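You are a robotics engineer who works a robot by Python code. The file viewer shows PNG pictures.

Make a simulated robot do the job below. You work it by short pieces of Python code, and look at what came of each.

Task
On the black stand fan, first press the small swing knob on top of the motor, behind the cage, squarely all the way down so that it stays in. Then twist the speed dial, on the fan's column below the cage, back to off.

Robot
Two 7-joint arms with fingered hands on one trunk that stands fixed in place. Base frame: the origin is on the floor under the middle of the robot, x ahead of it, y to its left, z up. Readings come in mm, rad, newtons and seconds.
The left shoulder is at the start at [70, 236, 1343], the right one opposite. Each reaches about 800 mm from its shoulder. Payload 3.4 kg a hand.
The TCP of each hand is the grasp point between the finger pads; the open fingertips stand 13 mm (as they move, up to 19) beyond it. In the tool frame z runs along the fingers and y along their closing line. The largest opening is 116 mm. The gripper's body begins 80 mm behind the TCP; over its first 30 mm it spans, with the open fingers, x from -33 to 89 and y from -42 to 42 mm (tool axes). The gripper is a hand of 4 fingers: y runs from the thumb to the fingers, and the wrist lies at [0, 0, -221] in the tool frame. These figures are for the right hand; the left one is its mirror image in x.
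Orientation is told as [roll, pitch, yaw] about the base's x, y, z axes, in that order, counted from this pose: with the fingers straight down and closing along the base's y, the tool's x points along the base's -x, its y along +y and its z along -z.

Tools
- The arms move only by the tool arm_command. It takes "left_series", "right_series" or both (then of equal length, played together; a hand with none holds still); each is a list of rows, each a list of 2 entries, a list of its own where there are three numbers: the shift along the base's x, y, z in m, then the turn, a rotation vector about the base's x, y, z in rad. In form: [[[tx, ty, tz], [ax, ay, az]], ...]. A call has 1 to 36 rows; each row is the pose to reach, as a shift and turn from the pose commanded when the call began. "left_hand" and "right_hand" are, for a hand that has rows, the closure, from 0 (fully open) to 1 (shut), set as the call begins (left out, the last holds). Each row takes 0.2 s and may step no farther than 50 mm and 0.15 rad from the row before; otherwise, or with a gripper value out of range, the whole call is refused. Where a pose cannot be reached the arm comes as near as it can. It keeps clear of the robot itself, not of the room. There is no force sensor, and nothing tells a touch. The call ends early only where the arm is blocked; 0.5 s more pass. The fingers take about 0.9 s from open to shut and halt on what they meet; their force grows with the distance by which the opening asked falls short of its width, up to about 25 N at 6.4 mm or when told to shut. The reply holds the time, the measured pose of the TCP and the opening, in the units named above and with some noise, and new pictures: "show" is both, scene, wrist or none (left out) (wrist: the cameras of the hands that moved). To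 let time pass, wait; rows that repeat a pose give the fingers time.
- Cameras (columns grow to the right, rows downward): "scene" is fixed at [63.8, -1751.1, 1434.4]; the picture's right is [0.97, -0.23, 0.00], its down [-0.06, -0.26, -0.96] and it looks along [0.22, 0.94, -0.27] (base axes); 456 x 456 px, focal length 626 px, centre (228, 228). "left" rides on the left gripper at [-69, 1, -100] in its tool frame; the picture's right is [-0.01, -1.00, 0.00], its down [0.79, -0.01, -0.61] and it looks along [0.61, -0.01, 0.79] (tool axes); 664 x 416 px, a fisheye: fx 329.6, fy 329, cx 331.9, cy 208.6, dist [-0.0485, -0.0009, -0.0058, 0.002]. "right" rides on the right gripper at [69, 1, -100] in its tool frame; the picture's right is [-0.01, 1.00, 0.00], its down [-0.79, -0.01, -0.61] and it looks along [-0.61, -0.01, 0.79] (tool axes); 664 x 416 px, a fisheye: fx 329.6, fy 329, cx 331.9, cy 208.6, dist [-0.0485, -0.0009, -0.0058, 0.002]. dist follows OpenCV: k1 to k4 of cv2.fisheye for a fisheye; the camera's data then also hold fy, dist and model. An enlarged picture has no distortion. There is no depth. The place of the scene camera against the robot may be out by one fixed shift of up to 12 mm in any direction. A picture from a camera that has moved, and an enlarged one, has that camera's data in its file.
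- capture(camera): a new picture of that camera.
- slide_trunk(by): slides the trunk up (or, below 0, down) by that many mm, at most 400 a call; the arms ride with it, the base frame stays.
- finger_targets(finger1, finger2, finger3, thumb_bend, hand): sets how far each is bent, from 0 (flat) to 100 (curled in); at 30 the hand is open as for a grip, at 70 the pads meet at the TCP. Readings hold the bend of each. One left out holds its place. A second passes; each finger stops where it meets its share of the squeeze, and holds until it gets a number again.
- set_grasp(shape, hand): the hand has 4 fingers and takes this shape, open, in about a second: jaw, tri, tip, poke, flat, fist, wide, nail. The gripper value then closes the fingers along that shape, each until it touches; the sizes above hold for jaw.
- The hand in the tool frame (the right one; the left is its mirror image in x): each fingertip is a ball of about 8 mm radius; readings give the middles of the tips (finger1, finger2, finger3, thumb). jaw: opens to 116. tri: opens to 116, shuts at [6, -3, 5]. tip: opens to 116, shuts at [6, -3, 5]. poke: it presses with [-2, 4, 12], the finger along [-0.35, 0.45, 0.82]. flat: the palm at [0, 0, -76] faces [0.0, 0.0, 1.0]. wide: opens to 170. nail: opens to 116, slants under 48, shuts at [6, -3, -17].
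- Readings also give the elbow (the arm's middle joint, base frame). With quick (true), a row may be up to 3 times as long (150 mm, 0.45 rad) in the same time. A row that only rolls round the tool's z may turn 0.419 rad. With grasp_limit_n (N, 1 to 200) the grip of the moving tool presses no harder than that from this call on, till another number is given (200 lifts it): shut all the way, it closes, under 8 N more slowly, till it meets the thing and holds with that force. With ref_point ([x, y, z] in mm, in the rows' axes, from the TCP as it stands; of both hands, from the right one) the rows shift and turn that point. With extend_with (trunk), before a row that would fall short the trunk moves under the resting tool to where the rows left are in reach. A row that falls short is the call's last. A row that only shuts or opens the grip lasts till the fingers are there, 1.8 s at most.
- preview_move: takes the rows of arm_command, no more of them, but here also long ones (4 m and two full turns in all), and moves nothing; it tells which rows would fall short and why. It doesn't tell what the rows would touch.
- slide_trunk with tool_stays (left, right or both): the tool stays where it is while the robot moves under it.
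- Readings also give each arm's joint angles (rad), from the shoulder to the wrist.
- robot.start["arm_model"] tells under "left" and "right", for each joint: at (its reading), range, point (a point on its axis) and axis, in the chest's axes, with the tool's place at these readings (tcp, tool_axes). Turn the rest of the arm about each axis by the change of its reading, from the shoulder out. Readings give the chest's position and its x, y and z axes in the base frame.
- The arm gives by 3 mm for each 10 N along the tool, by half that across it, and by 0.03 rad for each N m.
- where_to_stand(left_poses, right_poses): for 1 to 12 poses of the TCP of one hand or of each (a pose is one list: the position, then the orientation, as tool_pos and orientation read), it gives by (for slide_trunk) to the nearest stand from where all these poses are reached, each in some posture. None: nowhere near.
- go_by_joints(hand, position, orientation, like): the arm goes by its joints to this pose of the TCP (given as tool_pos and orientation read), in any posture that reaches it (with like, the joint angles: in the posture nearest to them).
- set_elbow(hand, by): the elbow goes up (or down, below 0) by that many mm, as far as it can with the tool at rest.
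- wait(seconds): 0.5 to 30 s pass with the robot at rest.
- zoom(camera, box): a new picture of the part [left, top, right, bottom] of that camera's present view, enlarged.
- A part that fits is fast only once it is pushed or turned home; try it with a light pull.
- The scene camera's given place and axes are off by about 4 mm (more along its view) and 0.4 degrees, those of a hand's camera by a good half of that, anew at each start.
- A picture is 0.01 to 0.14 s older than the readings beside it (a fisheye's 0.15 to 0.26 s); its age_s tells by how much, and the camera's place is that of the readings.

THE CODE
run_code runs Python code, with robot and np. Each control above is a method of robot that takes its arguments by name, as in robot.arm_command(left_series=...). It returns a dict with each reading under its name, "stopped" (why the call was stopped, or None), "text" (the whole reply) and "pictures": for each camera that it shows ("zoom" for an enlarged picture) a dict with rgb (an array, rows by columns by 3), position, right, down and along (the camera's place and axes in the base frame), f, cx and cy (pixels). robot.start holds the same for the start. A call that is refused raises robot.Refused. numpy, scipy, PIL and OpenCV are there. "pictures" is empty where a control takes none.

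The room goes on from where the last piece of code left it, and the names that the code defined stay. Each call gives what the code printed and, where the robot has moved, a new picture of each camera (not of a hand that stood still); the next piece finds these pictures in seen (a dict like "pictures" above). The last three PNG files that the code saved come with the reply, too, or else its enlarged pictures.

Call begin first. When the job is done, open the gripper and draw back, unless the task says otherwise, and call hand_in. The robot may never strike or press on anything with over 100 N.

Request:
begin()

```text
The code runs in /workdir/runs/start0.
clock: 0.0
left_tool_pos: [403.0, -80.5, 1310.9]
left_orientation: [-0.001, 0.001, 0.001]
left_gripper_width: 115.8
left_shape: jaw
left_bend: [30.0, 30.0, 30.0, 30.0]
left_fingertips: [[-18.8, 66.7, 5.1], [19.5, 66.5, 4.9], [18.9, -65.7, 5.0], [-18.7, -65.9, 5.2]]
left_joint angles: [2.143, -0.002, -1.632, 1.302, -1.004, 1.662, -0.257]
left_elbow: [299.2, 207.0, 1488.1]
right_tool_pos: [367.0, -410.5, 1252.5]
right_orientation: [0.002, 0.002, 0.001]
right_gripper_width: 116.0
right_shape: jaw
right_bend: [30.0, 30.0, 30.0, 30.0]
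right_fingertips: [[18.9, 66.1, 5.4], [-18.7, 65.9, 5.4], [-19.1, -65.9, 5.6], [19.7, -66.5, 4.5]]
right_joint angles: [0.714, 1.508, -0.257, 1.981, -1.426, 2.007, 2.044]
right_elbow: [107.0, -509.3, 1342.6]
trunk travel left (down, up): [-850.0, 90.0]
chest position: [3.4, -2.5, 1343.9]
chest axes: [[1.0, 0.0002, -0.0023], [-0.0002, 1.0, 0.0019], [0.0023, -0.0019, 1.0]]
at 0 s; pictures: scene, right, left
```

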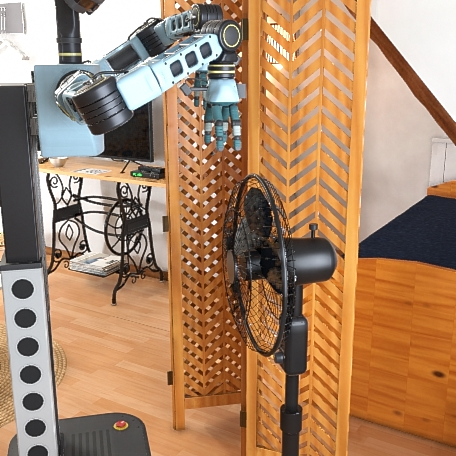

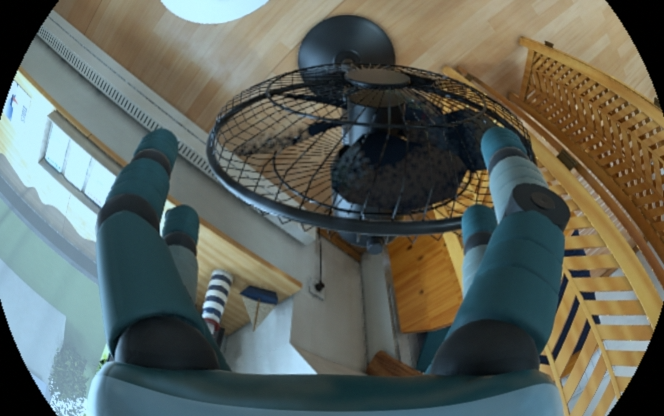

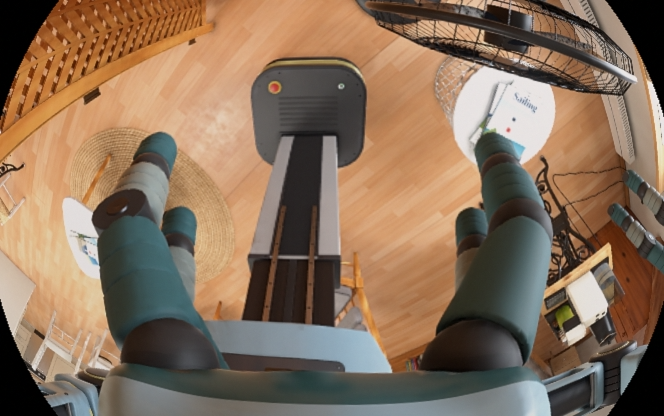

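```python
import json
from PIL import Image
print({k:(v if k not in ('pictures','text') else None) for k,v in robot.start.items()})
for k,v in robot.start['pictures'].items():
    print(k,{a:b for a,b in v.items() if a!='rgb'})
z1=robot.zoom(camera='scene',box=[200,160,380,340])
z2=robot.zoom(camera='scene',box=[240,300,340,400])
z3=robot.zoom(camera='scene',box=[275,200,351,276])
```

```text
{'stopped': None, 'text': None, 'clock': 0.0, 'left_tool_pos': [403.0, -80.5, 1310.9], 'left_orientation': [-0.001, 0.001, 0.001], 'left_gripper_width': 115.8, 'left_shape': 'jaw', 'left_bend': [30.0, 30.0, 30.0, 30.0], 'left_fingertips': [[-18.8, 66.7, 5.1], [19.5, 66.5, 4.9], [18.9, -65.7, 5.0], [-18.7, -65.9, 5.2]], 'left_joint angles': [2.143, -0.002, -1.632, 1.302, -1.004, 1.662, -0.257], 'left_elbow': [299.2, 207.0, 1488.1], 'right_tool_pos': [367.0, -410.5, 1252.5], 'right_orientation': [0.002, 0.002, 0.001], 'right_gripper_width': 116.0, 'right_shape': 'jaw', 'right_bend': [30.0, 30.0, 30.0, 30.0], 'right_fingertips': [[18.9, 66.1, 5.4], [-18.7, 65.9, 5.4], [-19.1, -65.9, 5.6], [19.7, -66.5, 4.5]], 'right_joint angles': [0.714, 1.508, -0.257, 1.981, -1.426, 2.007, 2.044], 'right_elbow': [107.0, -509.3, 1342.6], 'trunk travel left (down, up)': [-850.0, 90.0], 'chest position': [3.4, -2.5, 1343.9], 'chest axes': [[1.0, 0.0002, -0.0023], [-0.0002, 1.0, 0.0019], [0.0023, -0.0019, 1.0]], 'pictures': None, 'arm_model': {'left': {'at': [2.14257, -0.00122, -1.63223, 1.30219, -1.00426, 1.66208, -0.25656], 'range': [[-1.15192, 2.96706], [-0.40143, 2.56563], [-2.56563, 2.56563], [0.03491, 2.51327], [-2.86234, 2.86234], [-2.00713, 2.00713], [-3.00197, 3.00197]], 'point': [[67.0, 171.7, -0.1], [67.0, 238.6, -0.2], [135.9, 238.6, 44.4], [297.6, 209.9, 146.9], [345.2, 124.0, 171.6], [397.6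, -74.7, 191.3], [397.8, -74.8, 136.3]], 'axis': [[0.0, -1.0, 0.0019], [-0.543, 0.0016, 0.8397], [-0.8397, 0.0003, -0.543], [0.5421, 0.0598, -0.8382], [-0.2539, 0.9625, -0.0955], [0.9669, 0.2553, 0.0031], [-0.0041, 0.0034, 1.0]], 'slides': [False, False, False, False, False, False, False], 'tcp': [398.5, -75.4, -30.2], 'tool_axes': [[-1.0, -0.0015, -0.0041], [-0.0015, 1.0, -0.0034], [0.0041, -0.0034, -1.0]]}, 'right': {'at': [0.71384, 1.50831, -0.25744, 1.98095, -1.42541, 2.0073, 2.04308], 'range': [[-1.15192, 2.96706], [-0.40143, 2.56563], [-2.56563, 2.56563], [0.03491, 2.51327], [-2.86234, 2.86234], [-2.00713, 2.00713], [-3.00197, 3.00197]], 'point': [[67.0, -166.7, 0.6], [67.0, -233.6, 0.7], [70.3, -315.5, -3.0], [103.9, -506.1, 1.0], [193.4, -492.0, 46.1], [359.7, -406.7, 133.7], [359.9, -406.9, 78.7]], 'axis': [[0.0, -1.0, 0.0019], [-0.7544, -0.0012, -0.6564], [0.041, -0.9981, -0.0453], [-0.4415, -0.0587, 0.8953], [0.8056, 0.4134, 0.4244], [-0.4548, 0.8906, -0.0041], [0.0035, -0.0028, -1.0]], 'slides': [False, False, False, False, False, False, False], 'tcp': [360.5, -407.3, -87.7], 'tool_axes': [[-1.0, 0.0001, -0.0035], [0.0001, 1.0, -0.0028], [0.0035, -0.0028, -1.0]]}}}
scene {'position': array([   63.8, -1751.1,  1434.4]), 'right': array([ 0.9726, -0.2323,  0.    ]), 'down': array([-0.0623, -0.2608, -0.9634]), 'along': array([ 0.2238,  0.937 , -0.2681]), 'f': 626.4, 'cx': 228.0, 'cy': 228.0, 'age_s': 0.055}
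right {'position': array([ 295.9, -411.5, 1353.3]), 'right': array([8.3e-03, 1.0e+00, 3.0e-04]), 'down': array([ 0.7954, -0.0068,  0.6061]), 'along': array([ 0.6061, -0.0048, -0.7954]), 'f': 329.6, 'cx': 331.9, 'cy': 208.6, 'fy': 329.0, 'dist': array([-0.0485, -0.0009, -0.0058,  0.002 ]), 'model': 'fisheye', 'age_s': 0.212}
left {'position': array([ 474. ,  -79.6, 1410.6]), 'right': array([ 1.080e-02, -9.999e-01,  1.000e-04]), 'down': array([-0.7957, -0.0085,  0.6056]), 'along': array([-0.6055, -0.0066, -0.7957]), 'f': 329.6, 'cx': 331.9, 'cy': 208.6, 'fy': 329.0, 'dist': array([-0.0485, -0.0009, -0.0058,  0.002 ]), 'model': 'fisheye', 'age_s': 0.225}
at 2 s; pictures: 002_zoom.png, 003_zoom.png, 004_zoom.png
```

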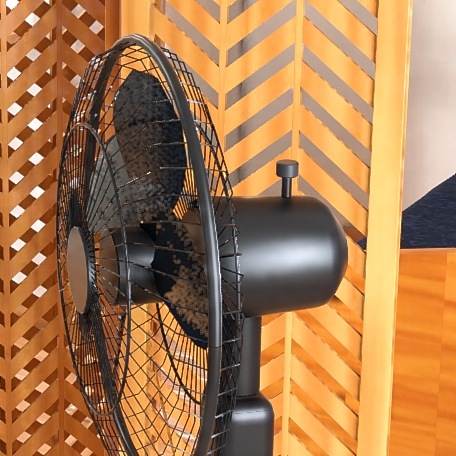

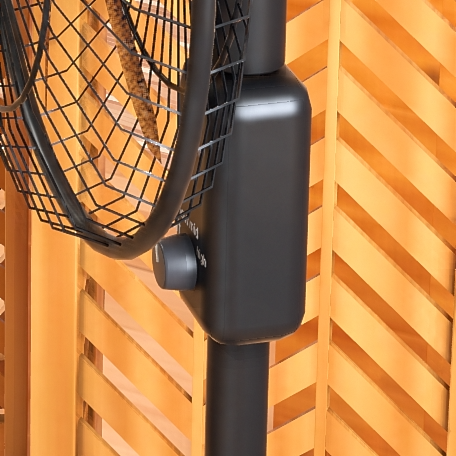

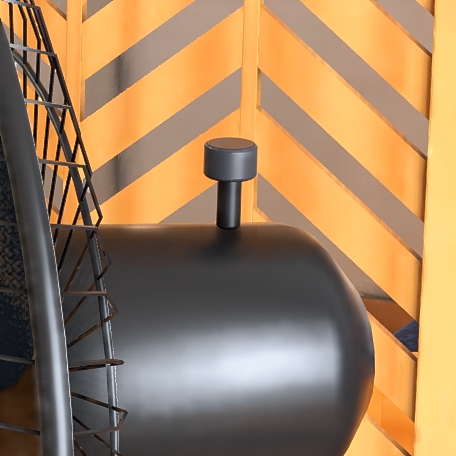

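```python
import cv2
from scipy.spatial.transform import Rotation as Rot
def ray(p,u,v):
    if p.get('model')=='fisheye':
        K=np.array([[p['f'],0,p['cx']],[0,p['fy'],p['cy']],[0,0,1.]])
        xy=cv2.fisheye.undistortPoints(np.array([[[u,v]]],float),K,np.array(p['dist'],float))[0,0]
    else:
        xy=[(u-p['cx'])/p['f'],(v-p['cy'])/p.get('fy',p['f'])]
    d=np.array(p['right'])*xy[0]+np.array(p['down'])*xy[1]+np.array(p['along'])
    return np.array(p['position'],float),d/np.linalg.norm(d)
def proj(p,X):
    d=np.array(X,float)-p['position']
    c=np.array([d@p['right'],d@p['down'],d@p['along']])
    if p.get('model')=='fisheye':
        r=np.hypot(c[0],c[1]);th=np.arctan2(r,c[2]);k=p['dist']
        td=th*(1+k[0]*th**2+k[1]*th**4+k[2]*th**6+k[3]*th**8)
        return np.array([p['cx']+p['f']*td*c[0]/r,p['cy']+p['fy']*td*c[1]/r])
    return np.array([p['cx']+p['f']*c[0]/c[2],p['cy']+p.get('fy',p['f'])*c[1]/c[2]])
def tri(rays):
    A=np.zeros((3,3));b=np.zeros(3)
    for o,d in rays:
        M=np.eye(3)-np.outer(d,d);A+=M;b+=M@o
    X=np.linalg.solve(A,b)
    return X,[round(float(np.linalg.norm(np.cross(X-o,d))),1) for o,d in rays]
def P(r,k='zoom'): return r['pictures'][k]
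def meta(p): return {a:b for a,b in p.items() if a!='rgb'}
print(meta(P(z3)))
robot.wait(seconds=3)
z4=robot.zoom(camera='scene',box=[200,160,380,340])
z5=robot.zoom(camera='right',box=[320,190,430,280])
z6=robot.zoom(camera='right',box=[190,20,550,300])
print(meta(P(z5)))
```

```text
{'position': array([   63.8, -1751.1,  1434.4]), 'right': array([ 0.9726, -0.2323,  0.    ]), 'down': array([-0.0623, -0.2608, -0.9634]), 'along': array([ 0.2238,  0.937 , -0.2681]), 'f': 3758.5, 'cx': -282.0, 'cy': 168.0, 'age_s': 0.05}
{'position': array([ 295.8, -411.4, 1353.7]), 'right': array([0.0085, 1.    , 0.0013]), 'down': array([ 0.796 , -0.0076,  0.6052]), 'along': array([ 0.6052, -0.0041, -0.7961]), 'f': 1893.3, 'cx': 69.2, 'cy': 170.3, 'age_s': 0.231}
at 8 s; pictures: scene, 006_zoom.png, 007_zoom.png, 008_zoom.png
```

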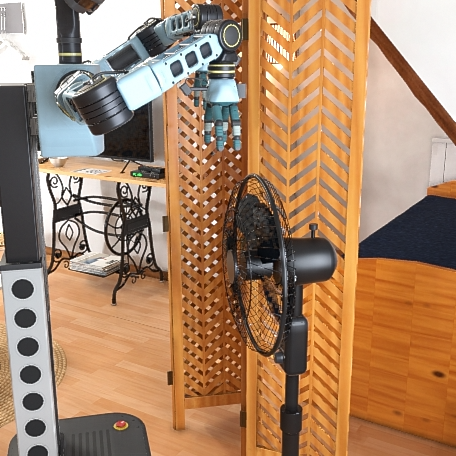

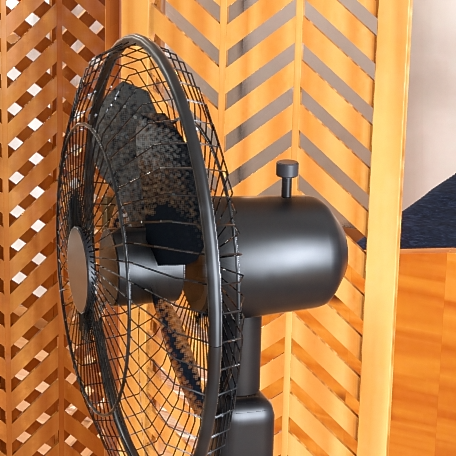

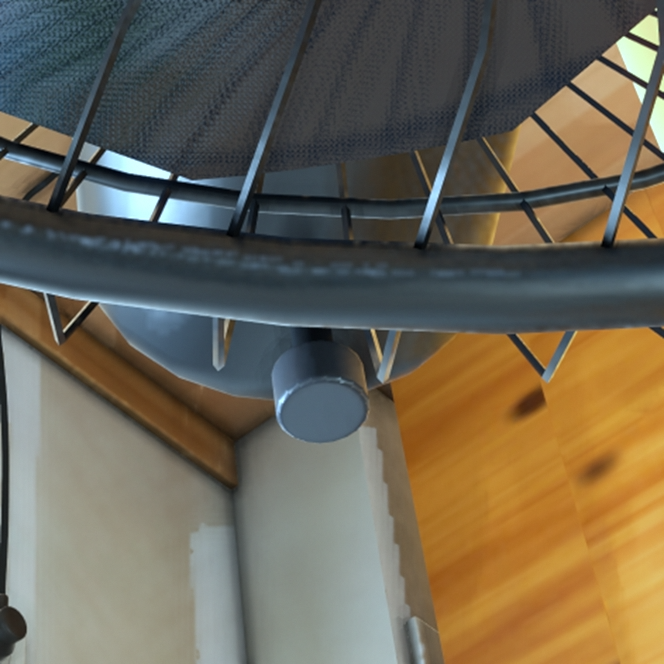

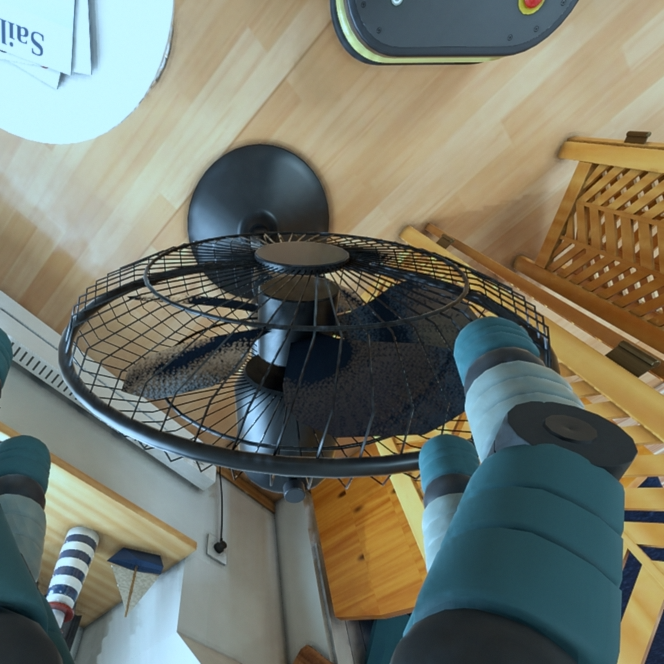

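```python
print('knob top',tri([ray(P(z3),230.5,144),ray(P(z5),322,411)]))
print('hub',tri([ray(P(z4),77,270),ray(P(z6),302,255)]))
o,d=ray(P(z2),163,264)
for y in (-300,-330,-360,-390): print(o+d*(y-o[1])/d[1])
o,d=ray(P(z4),135,36)
for y in (-300,-330,-360,-390): print('top',o+d*(y-o[1])/d[1])
o,d=ray(P(z2),238,400)
for y in (-300,-330,-360,-390): print('col',o+d*(y-o[1])/d[1])
o,d=ray(P(z6),259,212)
print('base',o+d*(30-o[2])/d[2])
```

```text
knob top (array([ 613.54439313, -353.71213701, 1030.81715177]), [0.0, 0.0])
hub (array([ 402.64339442, -352.39451129,  936.44414021]), [1.2, 1.2])
[ 541.79723357 -300.          649.72501753]
[ 531.9151324  -330.          665.94736573]
[ 522.03303123 -360.          682.16971393]
[ 512.15093006 -390.          698.39206213]
top [ 473.82380309 -300.         1151.28342187]
top [ 465.34698268 -330.         1157.13656592]
top [ 456.87016228 -360.         1162.98970998]
top [ 448.39334187 -390.         1168.84285404]
col [ 590.93195071 -300.          553.95533943]
col [ 580.0340398  -330.          572.15762723]
col [ 569.13612889 -360.          590.35991502]
col [ 558.23821798 -390.          608.56220281]
base [ 518.08836855 -350.53804583   30.        ]
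at 8 s; pictures: none, as the robot has not moved
```

```python
s0=robot.start['pictures']
def onz(p,u,v,z=0):
    o,d=ray(p,u,v);return (o+d*(z-o[2])/d[2]).round()
print('screen feet',onz(s0['scene'],178,428),onz(P(z6),562,152),onz(P(z6),518,262),onz(P(z6),405,233),onz(P(z6),430,228))
print('table',onz(P(z6),60,140,450), onz(P(z6),170,20,450))
def show(r):
    for k,v in r.items():
        if k not in('pictures','text','arm_model'): print(k,v)
r=robot.set_grasp(shape='poke',hand='right');show(r)
z=robot.zoom(camera='scene',box=[170,50,290,170])
```

```text
screen feet [378. 422.   0.] [390. 437.   0.] [664. 427.   0.] [581.  72.   0.] [568. 140.   0.]
table [ 334. -713.  450.] [ 187. -510.  450.]
stopped None
clock 11.6
left_tool_pos [402.7, -80.6, 1310.4]
left_orientation [0.001, 0.003, 0.001]
left_gripper_width 115.8
left_shape jaw
left_bend [30.0, 30.0, 30.0, 30.0]
left_fingertips [[-18.8, 66.7, 5.1], [19.5, 66.5, 4.9], [18.9, -65.7, 5.0], [-18.7, -65.9, 5.2]]
left_joint angles [2.142, -0.002, -1.632, 1.302, -1.004, 1.662, -0.257]
left_elbow [299.2, 207.0, 1488.1]
right_tool_pos [366.8, -410.4, 1252.8]
right_orientation [0.002, 0.002, 0.001]
right_gripper_width 0.0
right_shape poke
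right_bend [72.0, 73.0, 73.0, 22.0]
right_fingertips [[19.0, 13.6, -17.5], [-17.6, 11.2, -19.0], [-18.9, -11.5, -19.1], [2.3, 2.5, 6.1]]
right_joint angles [0.716, 1.506, -0.257, 1.981, -1.426, 2.011, 2.044]
right_elbow [107.0, -509.3, 1342.6]
trunk travel left (down, up) [-850.0, 90.0]
chest position [3.4, -2.5, 1343.9]
chest axes [[1.0, 0.0, -0.0023], [0.0, 1.0, 0.0018], [0.0023, -0.0018, 1.0]]
at 12 s; pictures: scene, right, 011_zoom.png
```

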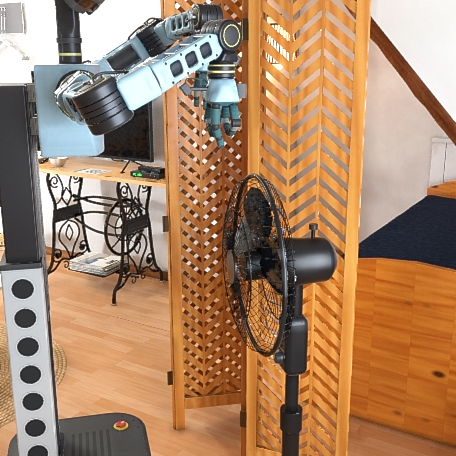

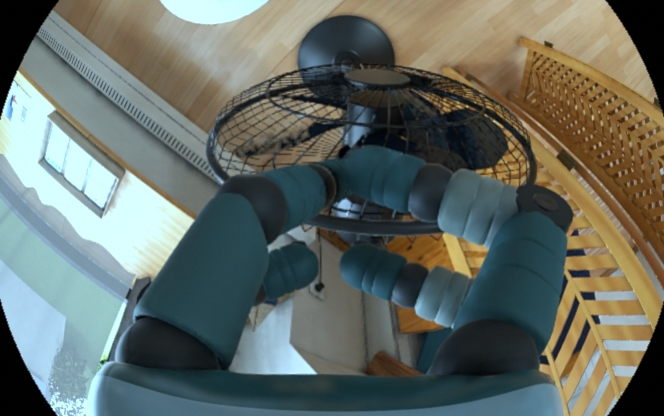

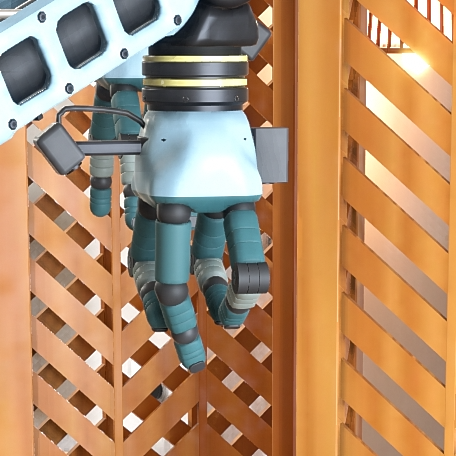

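```python
R0=np.diag([-1.,1,-1])
def Rm(o): return Rot.from_euler('xyz',o).as_matrix()@R0
def ori(R): return Rot.from_matrix(R@R0).as_euler('xyz')
last=r
def pose(h,r=None):
    r=r or last
    return np.array(r[h+'_tool_pos'],float),Rm(r[h+'_orientation'])
def brief(r,h='right'):
    print('t',r['clock'],'stopped',r['stopped'],'pos',r[h+'_tool_pos'],'ori',r[h+'_orientation'],'w',r[h+'_gripper_width'],'\n  q',r[h+'_joint angles'],'elbow',r[h+'_elbow'],'chest',r['chest position'][2],'\n  tips',r[h+'_fingertips'],r[h+'_bend'])
def rows_to(h,pos=None,R=None,step=30,astep=0.1,rv=None):
    p0,Rc=pose(h)
    d=(np.array(pos,float)-p0) if pos is not None else np.zeros(3)
    if rv is None:
        rv=Rot.from_matrix(R@Rc.T).as_rotvec() if R is not None else np.zeros(3)
    rv=np.array(rv,float)
    n=int(max(1,np.ceil(np.linalg.norm(d)/step),np.ceil(np.linalg.norm(rv)/astep)))
    return [[(d*i/n/1000).tolist(),(rv*i/n).tolist()] for i in range(1,n+1)]
def cmd(h,rows,**kw):
    global last
    r=robot.arm_command(**{h+'_series':rows},**kw);last=r;brief(r,h)
    if r['stopped']: print(r['text'])
    return r
def move(h,pos=None,R=None,step=30,astep=0.1,rv=None,**kw):
    return cmd(h,rows_to(h,pos,R,step,astep,rv),**kw)
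def prev(h,pos=None,R=None,step=30,astep=0.1,rv=None):
    r=robot.preview_move(**{h+'_series':rows_to(h,pos,R,step,astep,rv)});print(r['text']);return r
last=robot.slide_trunk(by=80);brief(last)
_=prev('right',[590,-370,1260],rv=[0,0,3.14])
```

```text
t 15.4 stopped None pos [366.1, -412.0, 1331.4] ori [0.002, 0.002, 0.001] w 0.0 
  q [0.73, 1.51, -0.274, 1.981, -1.422, 2.005, 2.044] elbow [108.0, -509.4, 1423.4] chest 1423.0 
  tips [[18.7, 13.2, -20.7], [-18.6, 13.0, -21.3], [-18.3, -13.0, -21.0], [0.2, 1.5, 6.1]] [73.0, 73.0, 73.0, 26.0]
every row is in reach
right fingertips at the last pose, as now bent (base frame): [[607.0, -382.0, 1283.0], [569.0, -382.0, 1283.0], [569.0, -356.0, 1283.0], [589.0, -370.0, 1256.0]]
at 16 s; pictures: scene, right, left
```

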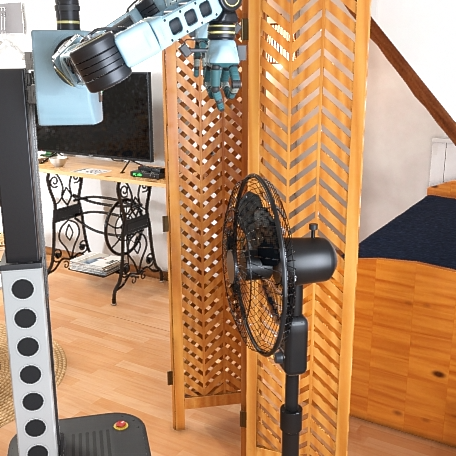

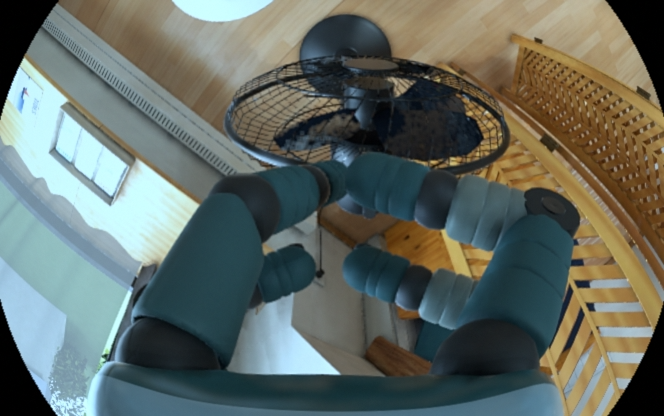

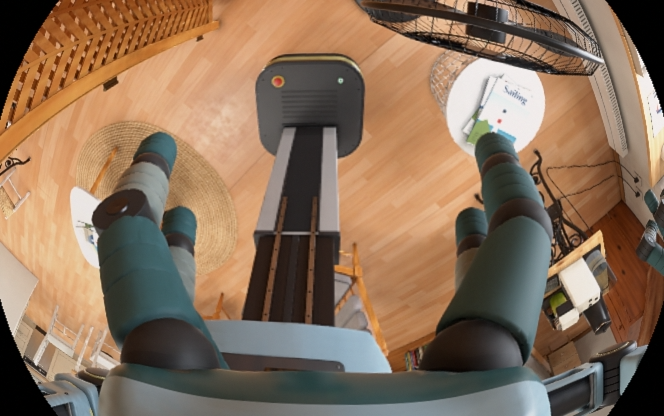

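```python
r=move('right',[590,-370,1260],rv=[0,0,3.14])
```

```text
t 24.7 stopped None pos [588.7, -369.5, 1261.2] ori [0.002, -0.006, 3.14] w 0.0 
  q [1.484, 0.738, -1.176, 0.986, -1.819, 1.812, -1.367] elbow [292.1, -402.0, 1419.0] chest 1427.8 
  tips [[18.7, 13.2, -20.7], [-18.6, 13.0, -21.3], [-18.3, -13.0, -21.0], [0.2, 1.5, 6.1]] [73.0, 73.0, 73.0, 26.0]
at 25 s; pictures: scene, right
```

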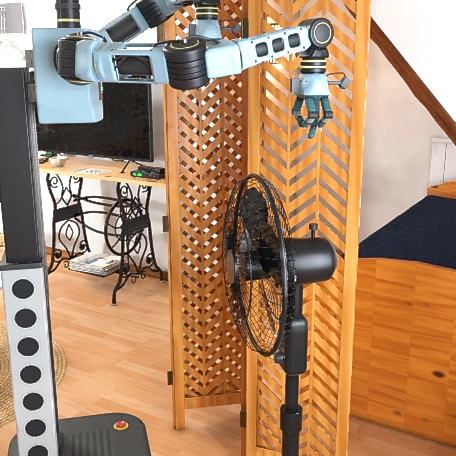

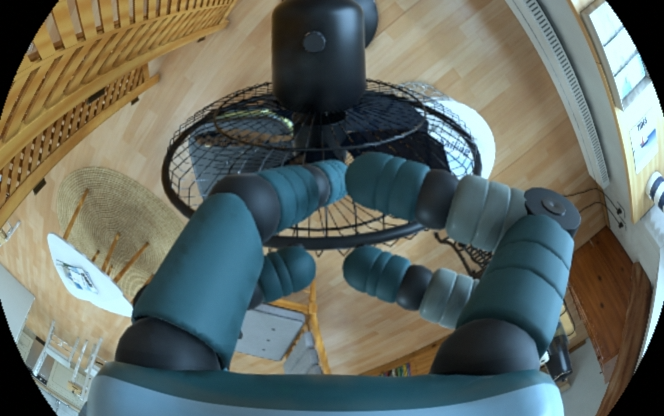

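```python
k1=P(robot.zoom(camera='right',box=[275,5,355,85]))
print(proj(k1,[613.5,-353.7,1030.8]))
r=move('right',[613,-354,1130],R=Rm([0,0,np.pi]))
pp=proj(robot.capture(camera='right')['pictures']['right'],[613.5,-353.7,1030.8]);print(pp)
k2=P(robot.zoom(camera='right',box=[int(pp[0]-45),max(0,int(pp[1]-45)),int(pp[0]+45),max(0,int(pp[1]-45))+90]))
print(proj(k2,[613.5,-353.7,1030.8]))
k3=P(robot.zoom(camera='scene',box=[255,150,375,270]))
```

```text
[336.72957832 333.71672259]
t 29.3 stopped None pos [612.9, -352.5, 1131.4] ori [-0.005, 0.003, 3.139] w 0.0 
  q [1.299, 0.604, -1.23, 0.785, -1.855, 1.532, -1.421] elbow [306.8, -366.0, 1373.7] chest 1427.8 
  tips [[18.7, 13.2, -20.7], [-18.6, 13.0, -21.3], [-18.3, -13.0, -21.0], [0.2, 1.5, 6.1]] [73.0, 73.0, 73.0, 26.0]
[332.71993925 103.69204713]
[336.15931382 360.52837927]
at 30 s; pictures: scene, right, 018_zoom.png, 021_zoom.png, 022_zoom.png
```

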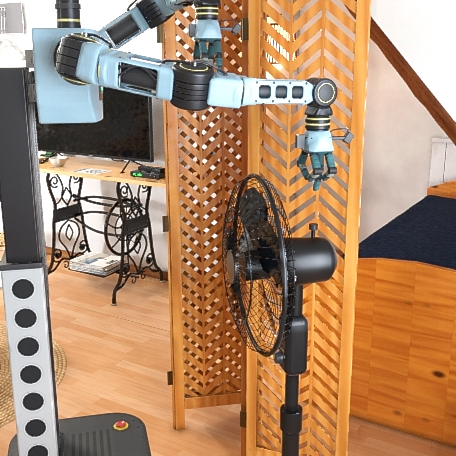

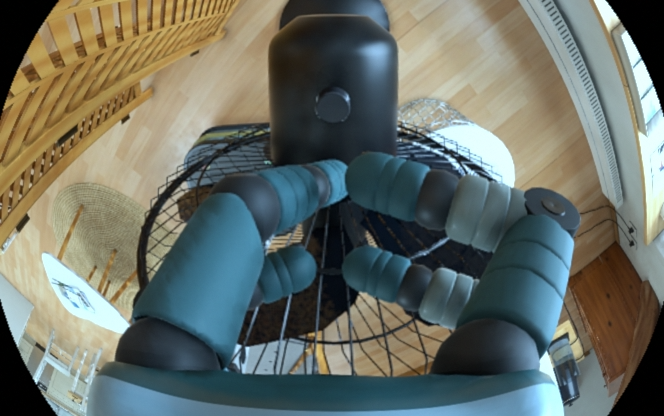

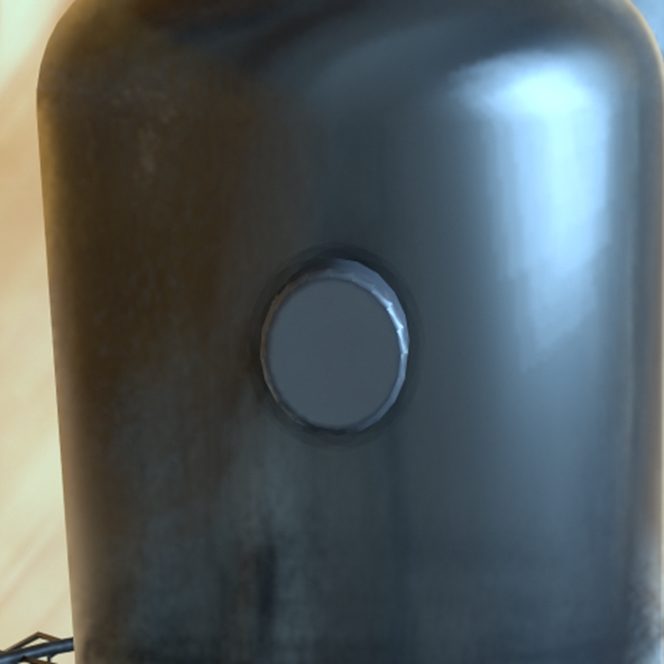

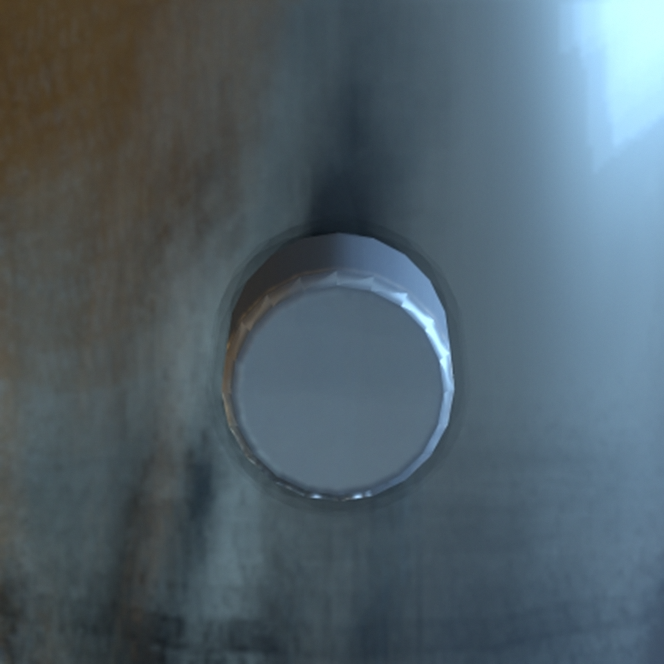

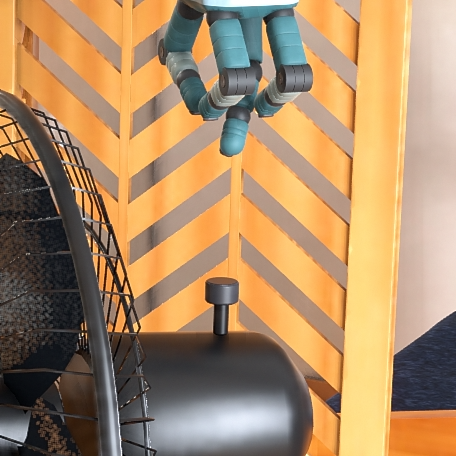

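```python
print(tri([ray(k1,333,354),ray(k2,336,389),ray(P(z5),322,411)]))
print(tri([ray(k1,333,354),ray(k2,336,389),ray(P(z5),322,411),ray(P(z3),230.5,144)]))
def tipsW(h,r=None):
    r=r or last;p,R=pose(h,r);return p+np.array(r[h+'_fingertips'])@R.T
t=tipsW('right');print(t)
print([proj(k3,x) for x in t])
im=Image.fromarray(k3['rgb']).crop((170,80,300,210)).resize((780,780),Image.LANCZOS);im.save('a.png')
```

```text
(array([ 611.38003741, -353.62332186, 1032.94576467]), [0.6, 0.1, 0.5])
(array([ 611.9342651 , -353.79436922, 1031.79297078]), [1.2, 0.8, 0.5, 1.7])
[[ 631.50346118 -365.85161172 1152.08974859]
 [ 594.20246217 -365.55790476 1152.57883855]
 [ 594.57038176 -339.55759627 1152.40974252]
 [ 613.11451076 -353.97004247 1125.29320376]]
[array([262.78363216,  98.66265405]), array([206.82214548, 100.40838642]), array([192.91100257,  93.15187041]), array([226.91842964, 138.01196059])]
at 30 s; pictures: a.png
```

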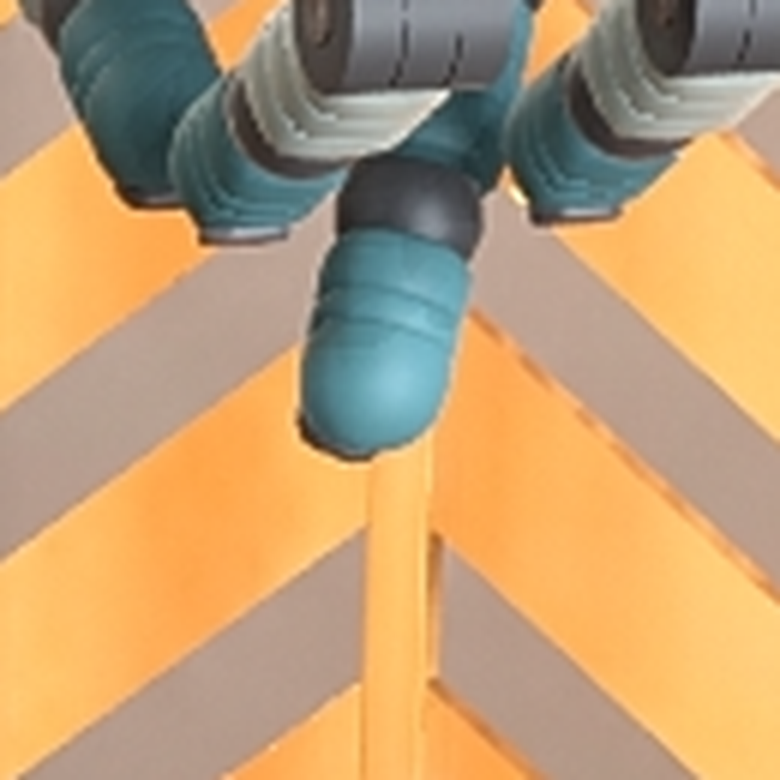

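```python
K=np.array([611.0,-353.6,1034.])
ax=np.array([0.45,-0.35,0]);ax/=np.linalg.norm(ax)
Rp=Rot.from_rotvec(ax*0.3).as_matrix()@Rm([0,0,np.pi])
tip=np.array(last['right_fingertips'][3])
r=move('right',K+[0,0,8+25]-Rp@tip,R=Rp,step=15,astep=0.06)
print(tipsW('right'))
k4=P(robot.zoom(camera='scene',box=[275,185,351,261]))
k5=P(robot.zoom(camera='right',box=[250,60,430,240]))
print(proj(k4,tipsW('right')[3]),proj(k5,tipsW('right')[3]),proj(k5,K))
```

```text
t 33.6 stopped None pos [610.2, -353.2, 1072.6] ori [-0.234, 0.184, 3.122] w 0.0 
  q [1.066, 0.768, -1.105, 0.937, -1.696, 1.232, -1.517] elbow [263.5, -408.6, 1334.7] chest 1427.8 
  tips [[18.7, 13.2, -20.7], [-18.6, 13.0, -21.3], [-18.3, -13.0, -21.0], [0.2, 1.5, 6.1]] [73.0, 73.0, 73.0, 26.0]
[[ 625.11168525 -371.13555592 1092.80835166]
 [ 588.33419534 -370.35945732 1086.60320003]
 [ 588.07650712 -344.98856416 1092.29805534]
 [ 611.54478598 -353.27107076 1066.4610669 ]]
[228.67861694 149.4771813 ] [304.46559983 471.78116902] [357.71057521 392.0533036 ]
at 34 s; pictures: scene, right, 025_zoom.png, 026_zoom.png
```

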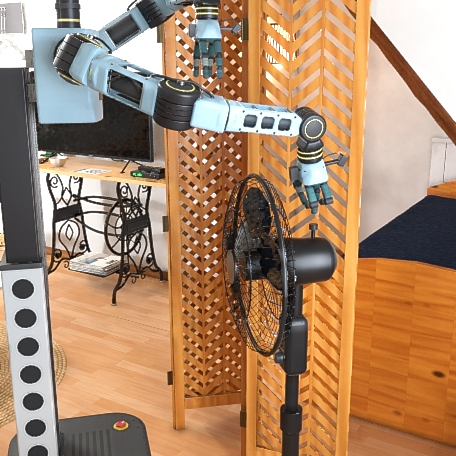

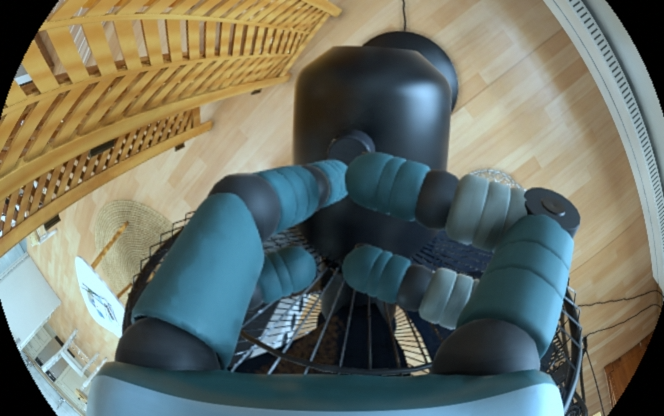

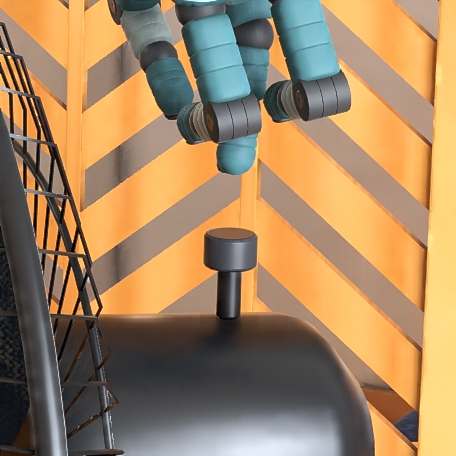

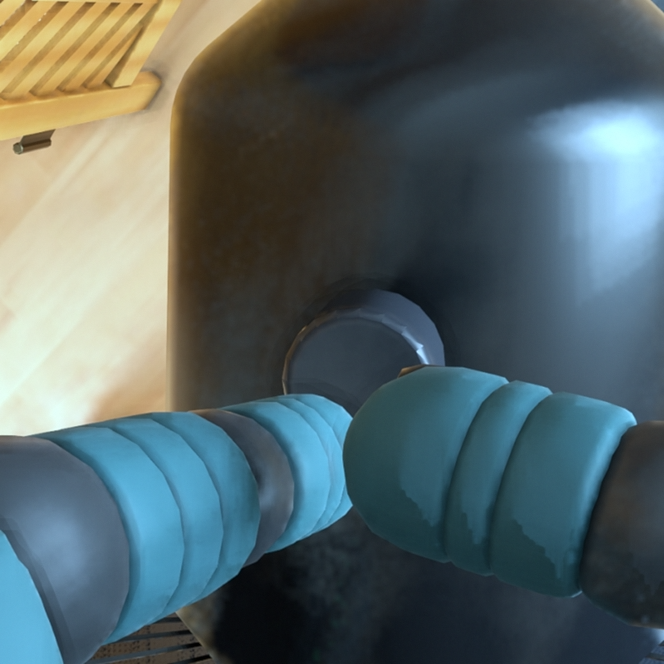

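```python
def rel(h,ds,**kw): return cmd(h,[[[a/1000 for a in d],[0,0,0]] for d in ds],**kw)
r=rel('right',[[-0.5,0,-10],[-0.5,0,-21]])
BOX=[275,185,351,261]
a0=P(robot.zoom(camera='scene',box=BOX))
r=rel('right',[[0,0,-z] for z in (3,6,9,12,15,17.5)])
a1=P(robot.zoom(camera='scene',box=BOX))
r=rel('right',[[0,0,z] for z in (10,30,60)])
a2=P(robot.zoom(camera='scene',box=BOX))
```

```text
t 36.9 stopped None pos [609.0, -354.3, 1049.7] ori [-0.236, 0.184, 3.122] w 0.0 
  q [1.044, 0.735, -1.108, 0.874, -1.693, 1.194, -1.555] elbow [266.8, -401.0, 1329.2] chest 1427.8 
  tips [[18.7, 13.2, -20.7], [-18.6, 13.0, -21.3], [-18.3, -13.0, -21.0], [0.2, 1.5, 6.1]] [73.0, 73.0, 73.0, 26.0]
t 39.1 stopped None pos [608.5, -351.9, 1036.0] ori [-0.241, 0.187, 3.121] w 0.0 
  q [1.028, 0.703, -1.108, 0.817, -1.688, 1.166, -1.59] elbow [268.7, -394.6, 1321.9] chest 1428.6 
  tips [[18.7, 13.2, -20.7], [-18.6, 13.0, -21.3], [-18.3, -13.0, -21.0], [1.5, -1.6, 7.0]] [73.0, 73.0, 73.0, 25.0]
t 40.6 stopped None pos [610.1, -354.4, 1093.2] ori [-0.233, 0.185, 3.123] w 0.0 
  q [1.094, 0.798, -1.103, 0.99, -1.695, 1.272, -1.485] elbow [261.1, -415.7, 1342.9] chest 1427.2 
  tips [[18.7, 13.2, -20.7], [-18.6, 13.0, -21.3], [-18.3, -13.0, -21.0], [0.9, 0.1, 5.5]] [73.0, 73.0, 73.0, 27.0]
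at 41 s; pictures: scene, right, 029_zoom.png, 031_zoom.png, 033_zoom.png
```

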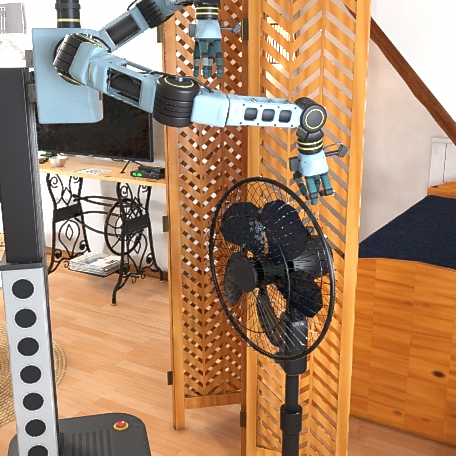

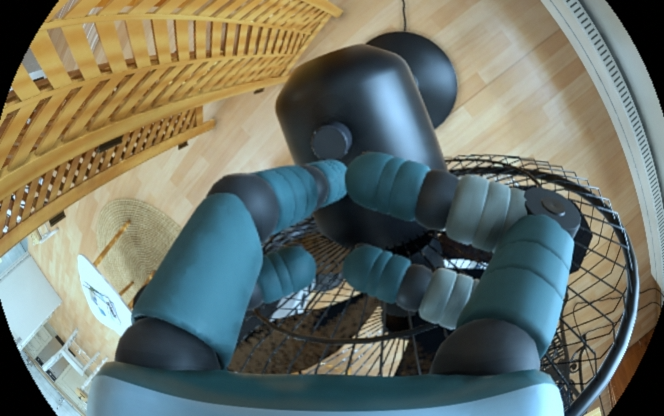

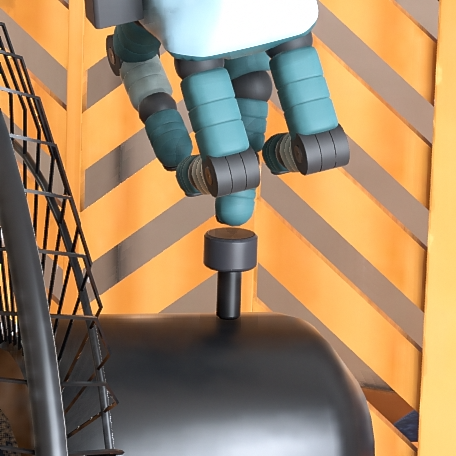

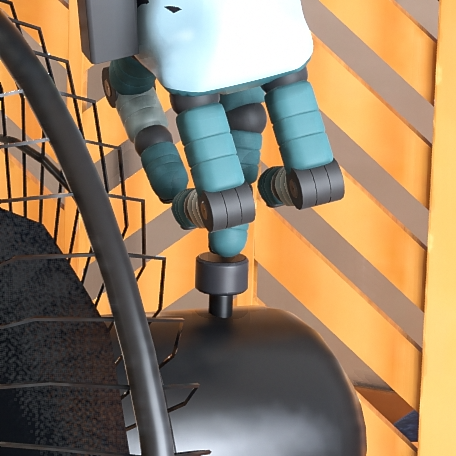

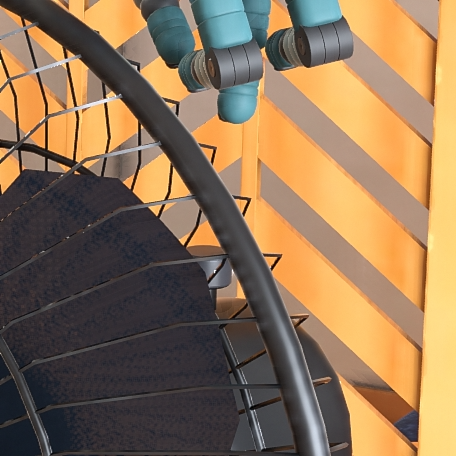

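```python
r=rel('right',[[0,0,z] for z in (40,80,120,160)])
ims=[];ts=[]
for i in range(12):
    q=robot.zoom(camera='scene',box=[195,160,385,350]);ims.append(P(q)['rgb']);ts.append(q.get('clock'))
    robot.wait(seconds=1.0)
print(ts)
G=np.vstack([np.hstack(ims[i*4:i*4+4]) for i in range(3)]);Image.fromarray(G).save('a.png')
```

```text
t 44.3 stopped None pos [607.9, -353.6, 1254.3] ori [-0.233, 0.185, 3.121] w 0.0 
  q [1.361, 0.852, -1.051, 1.1, -1.674, 1.593, -1.372] elbow [266.1, -427.3, 1400.3] chest 1427.2 
  tips [[18.7, 13.2, -20.7], [-18.6, 13.0, -21.3], [-18.3, -13.0, -21.0], [0.9, 0.1, 5.5]] [73.0, 73.0, 73.0, 27.0]
[None, None, None, None, None, None, None, None, None, None, None, None]
at 60 s; pictures: scene, right, a.png
```

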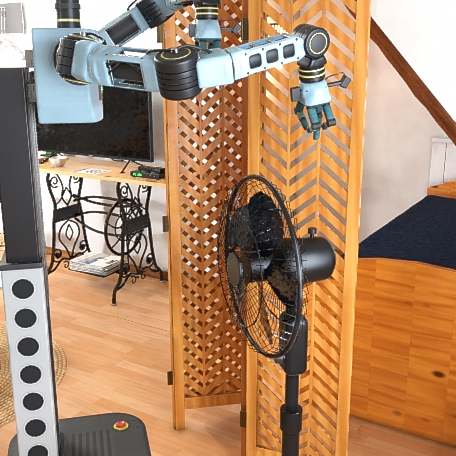

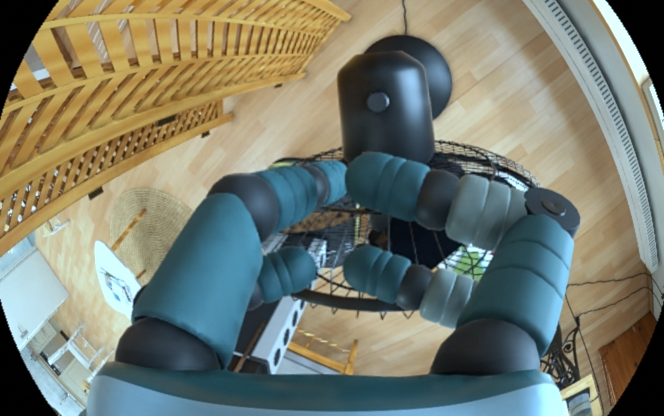

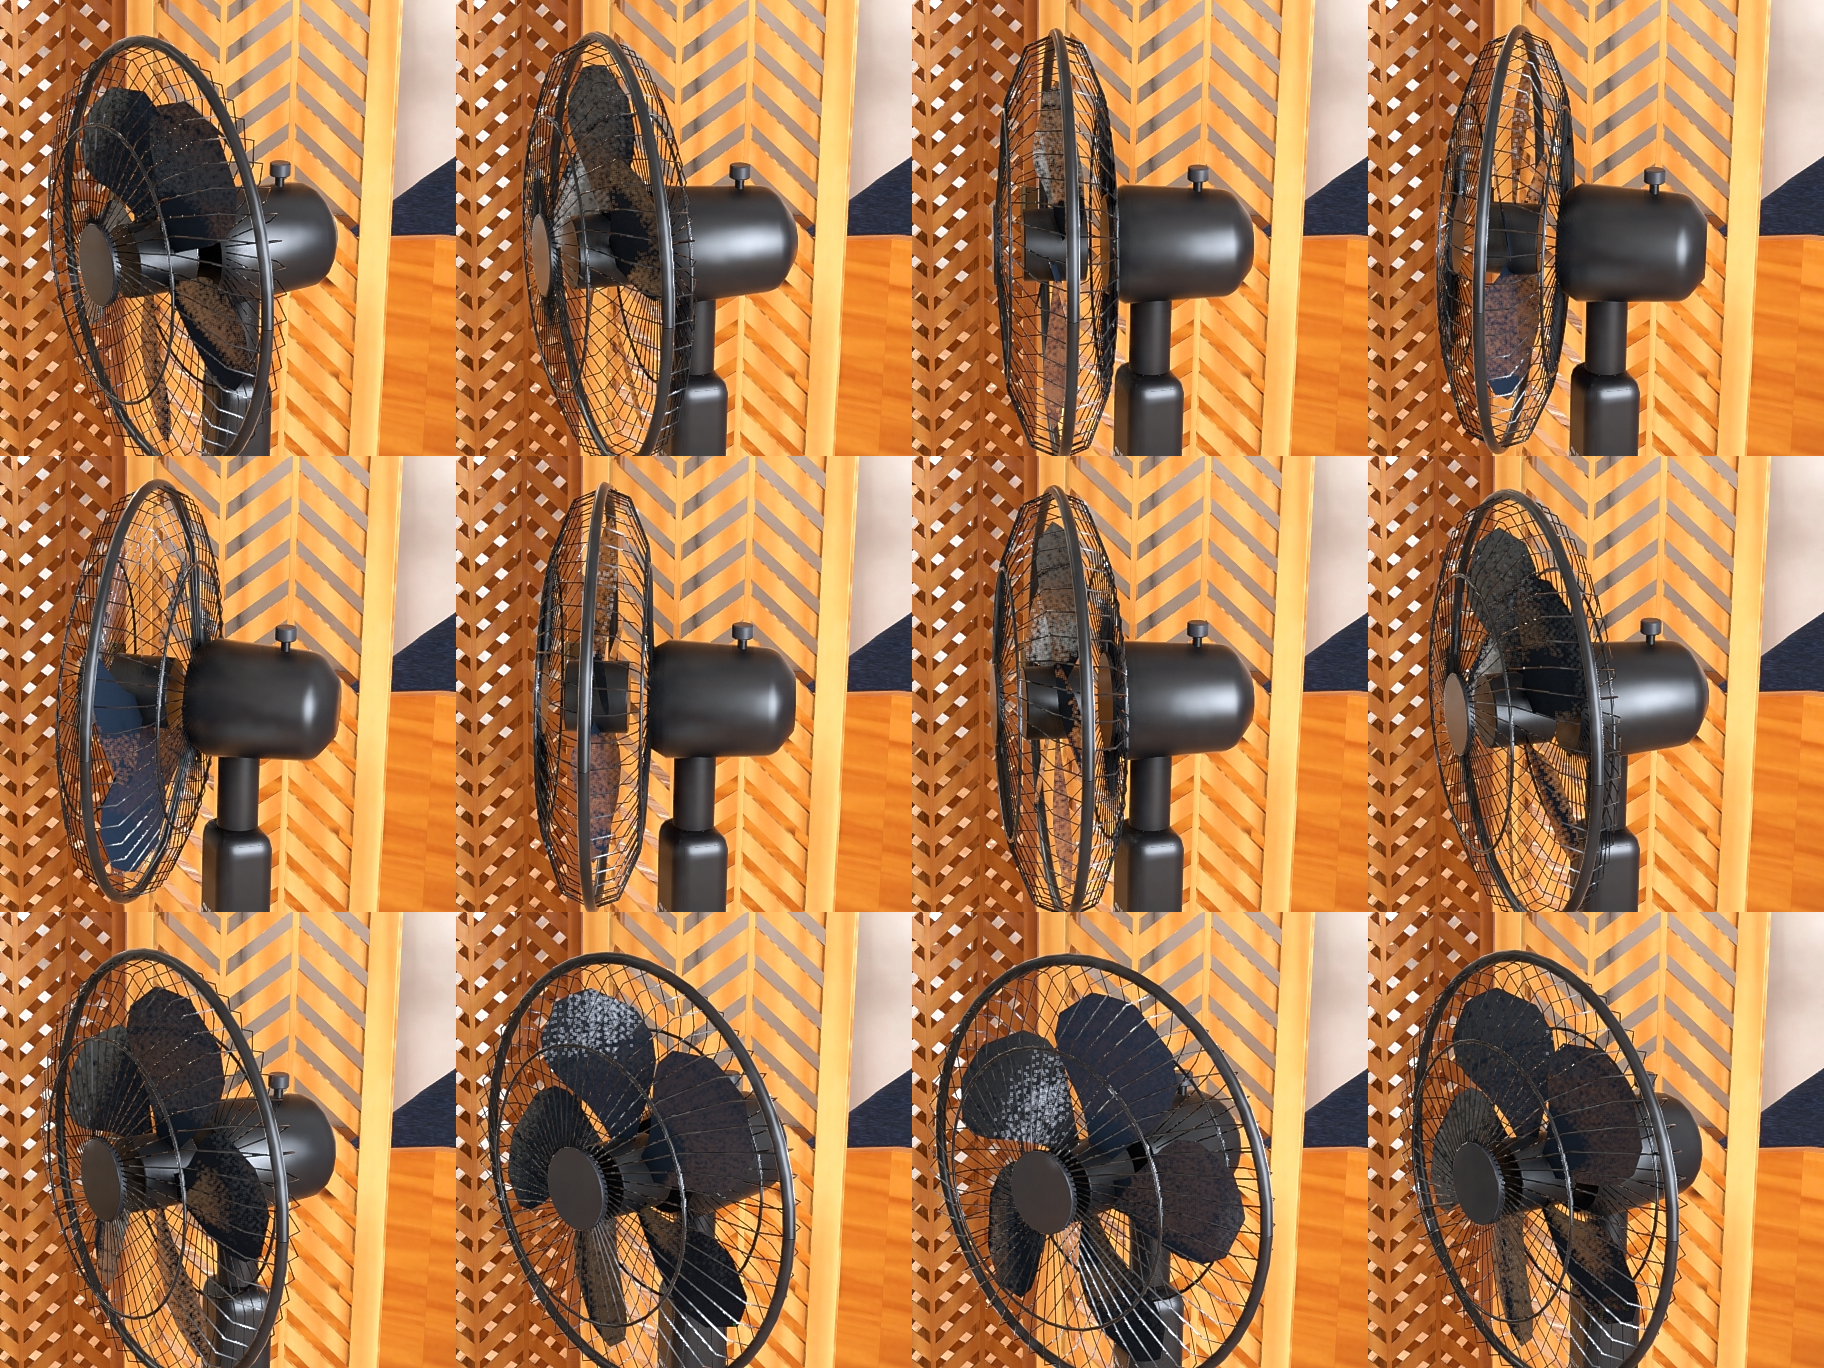

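```python
ims=[]
for i in range(10):
    q=robot.zoom(camera='scene',box=BOX);ims.append(P(q)['rgb'][180:360,130:310])
    w=robot.wait(seconds=1.0);print(w['clock'],end=' ')
ims=[a0['rgb'][180:360,130:310],a1['rgb'][180:360,130:310]]+ims
G=np.vstack([np.hstack(ims[i*4:i*4+4]) for i in range(3)]);Image.fromarray(G).resize((1440,1080),Image.LANCZOS).save('a.png')
```

```text
63.1 64.4 65.7 67.0 68.3 69.6 70.9 72.2 73.4 74.7
at 75 s; pictures: scene, a.png
```

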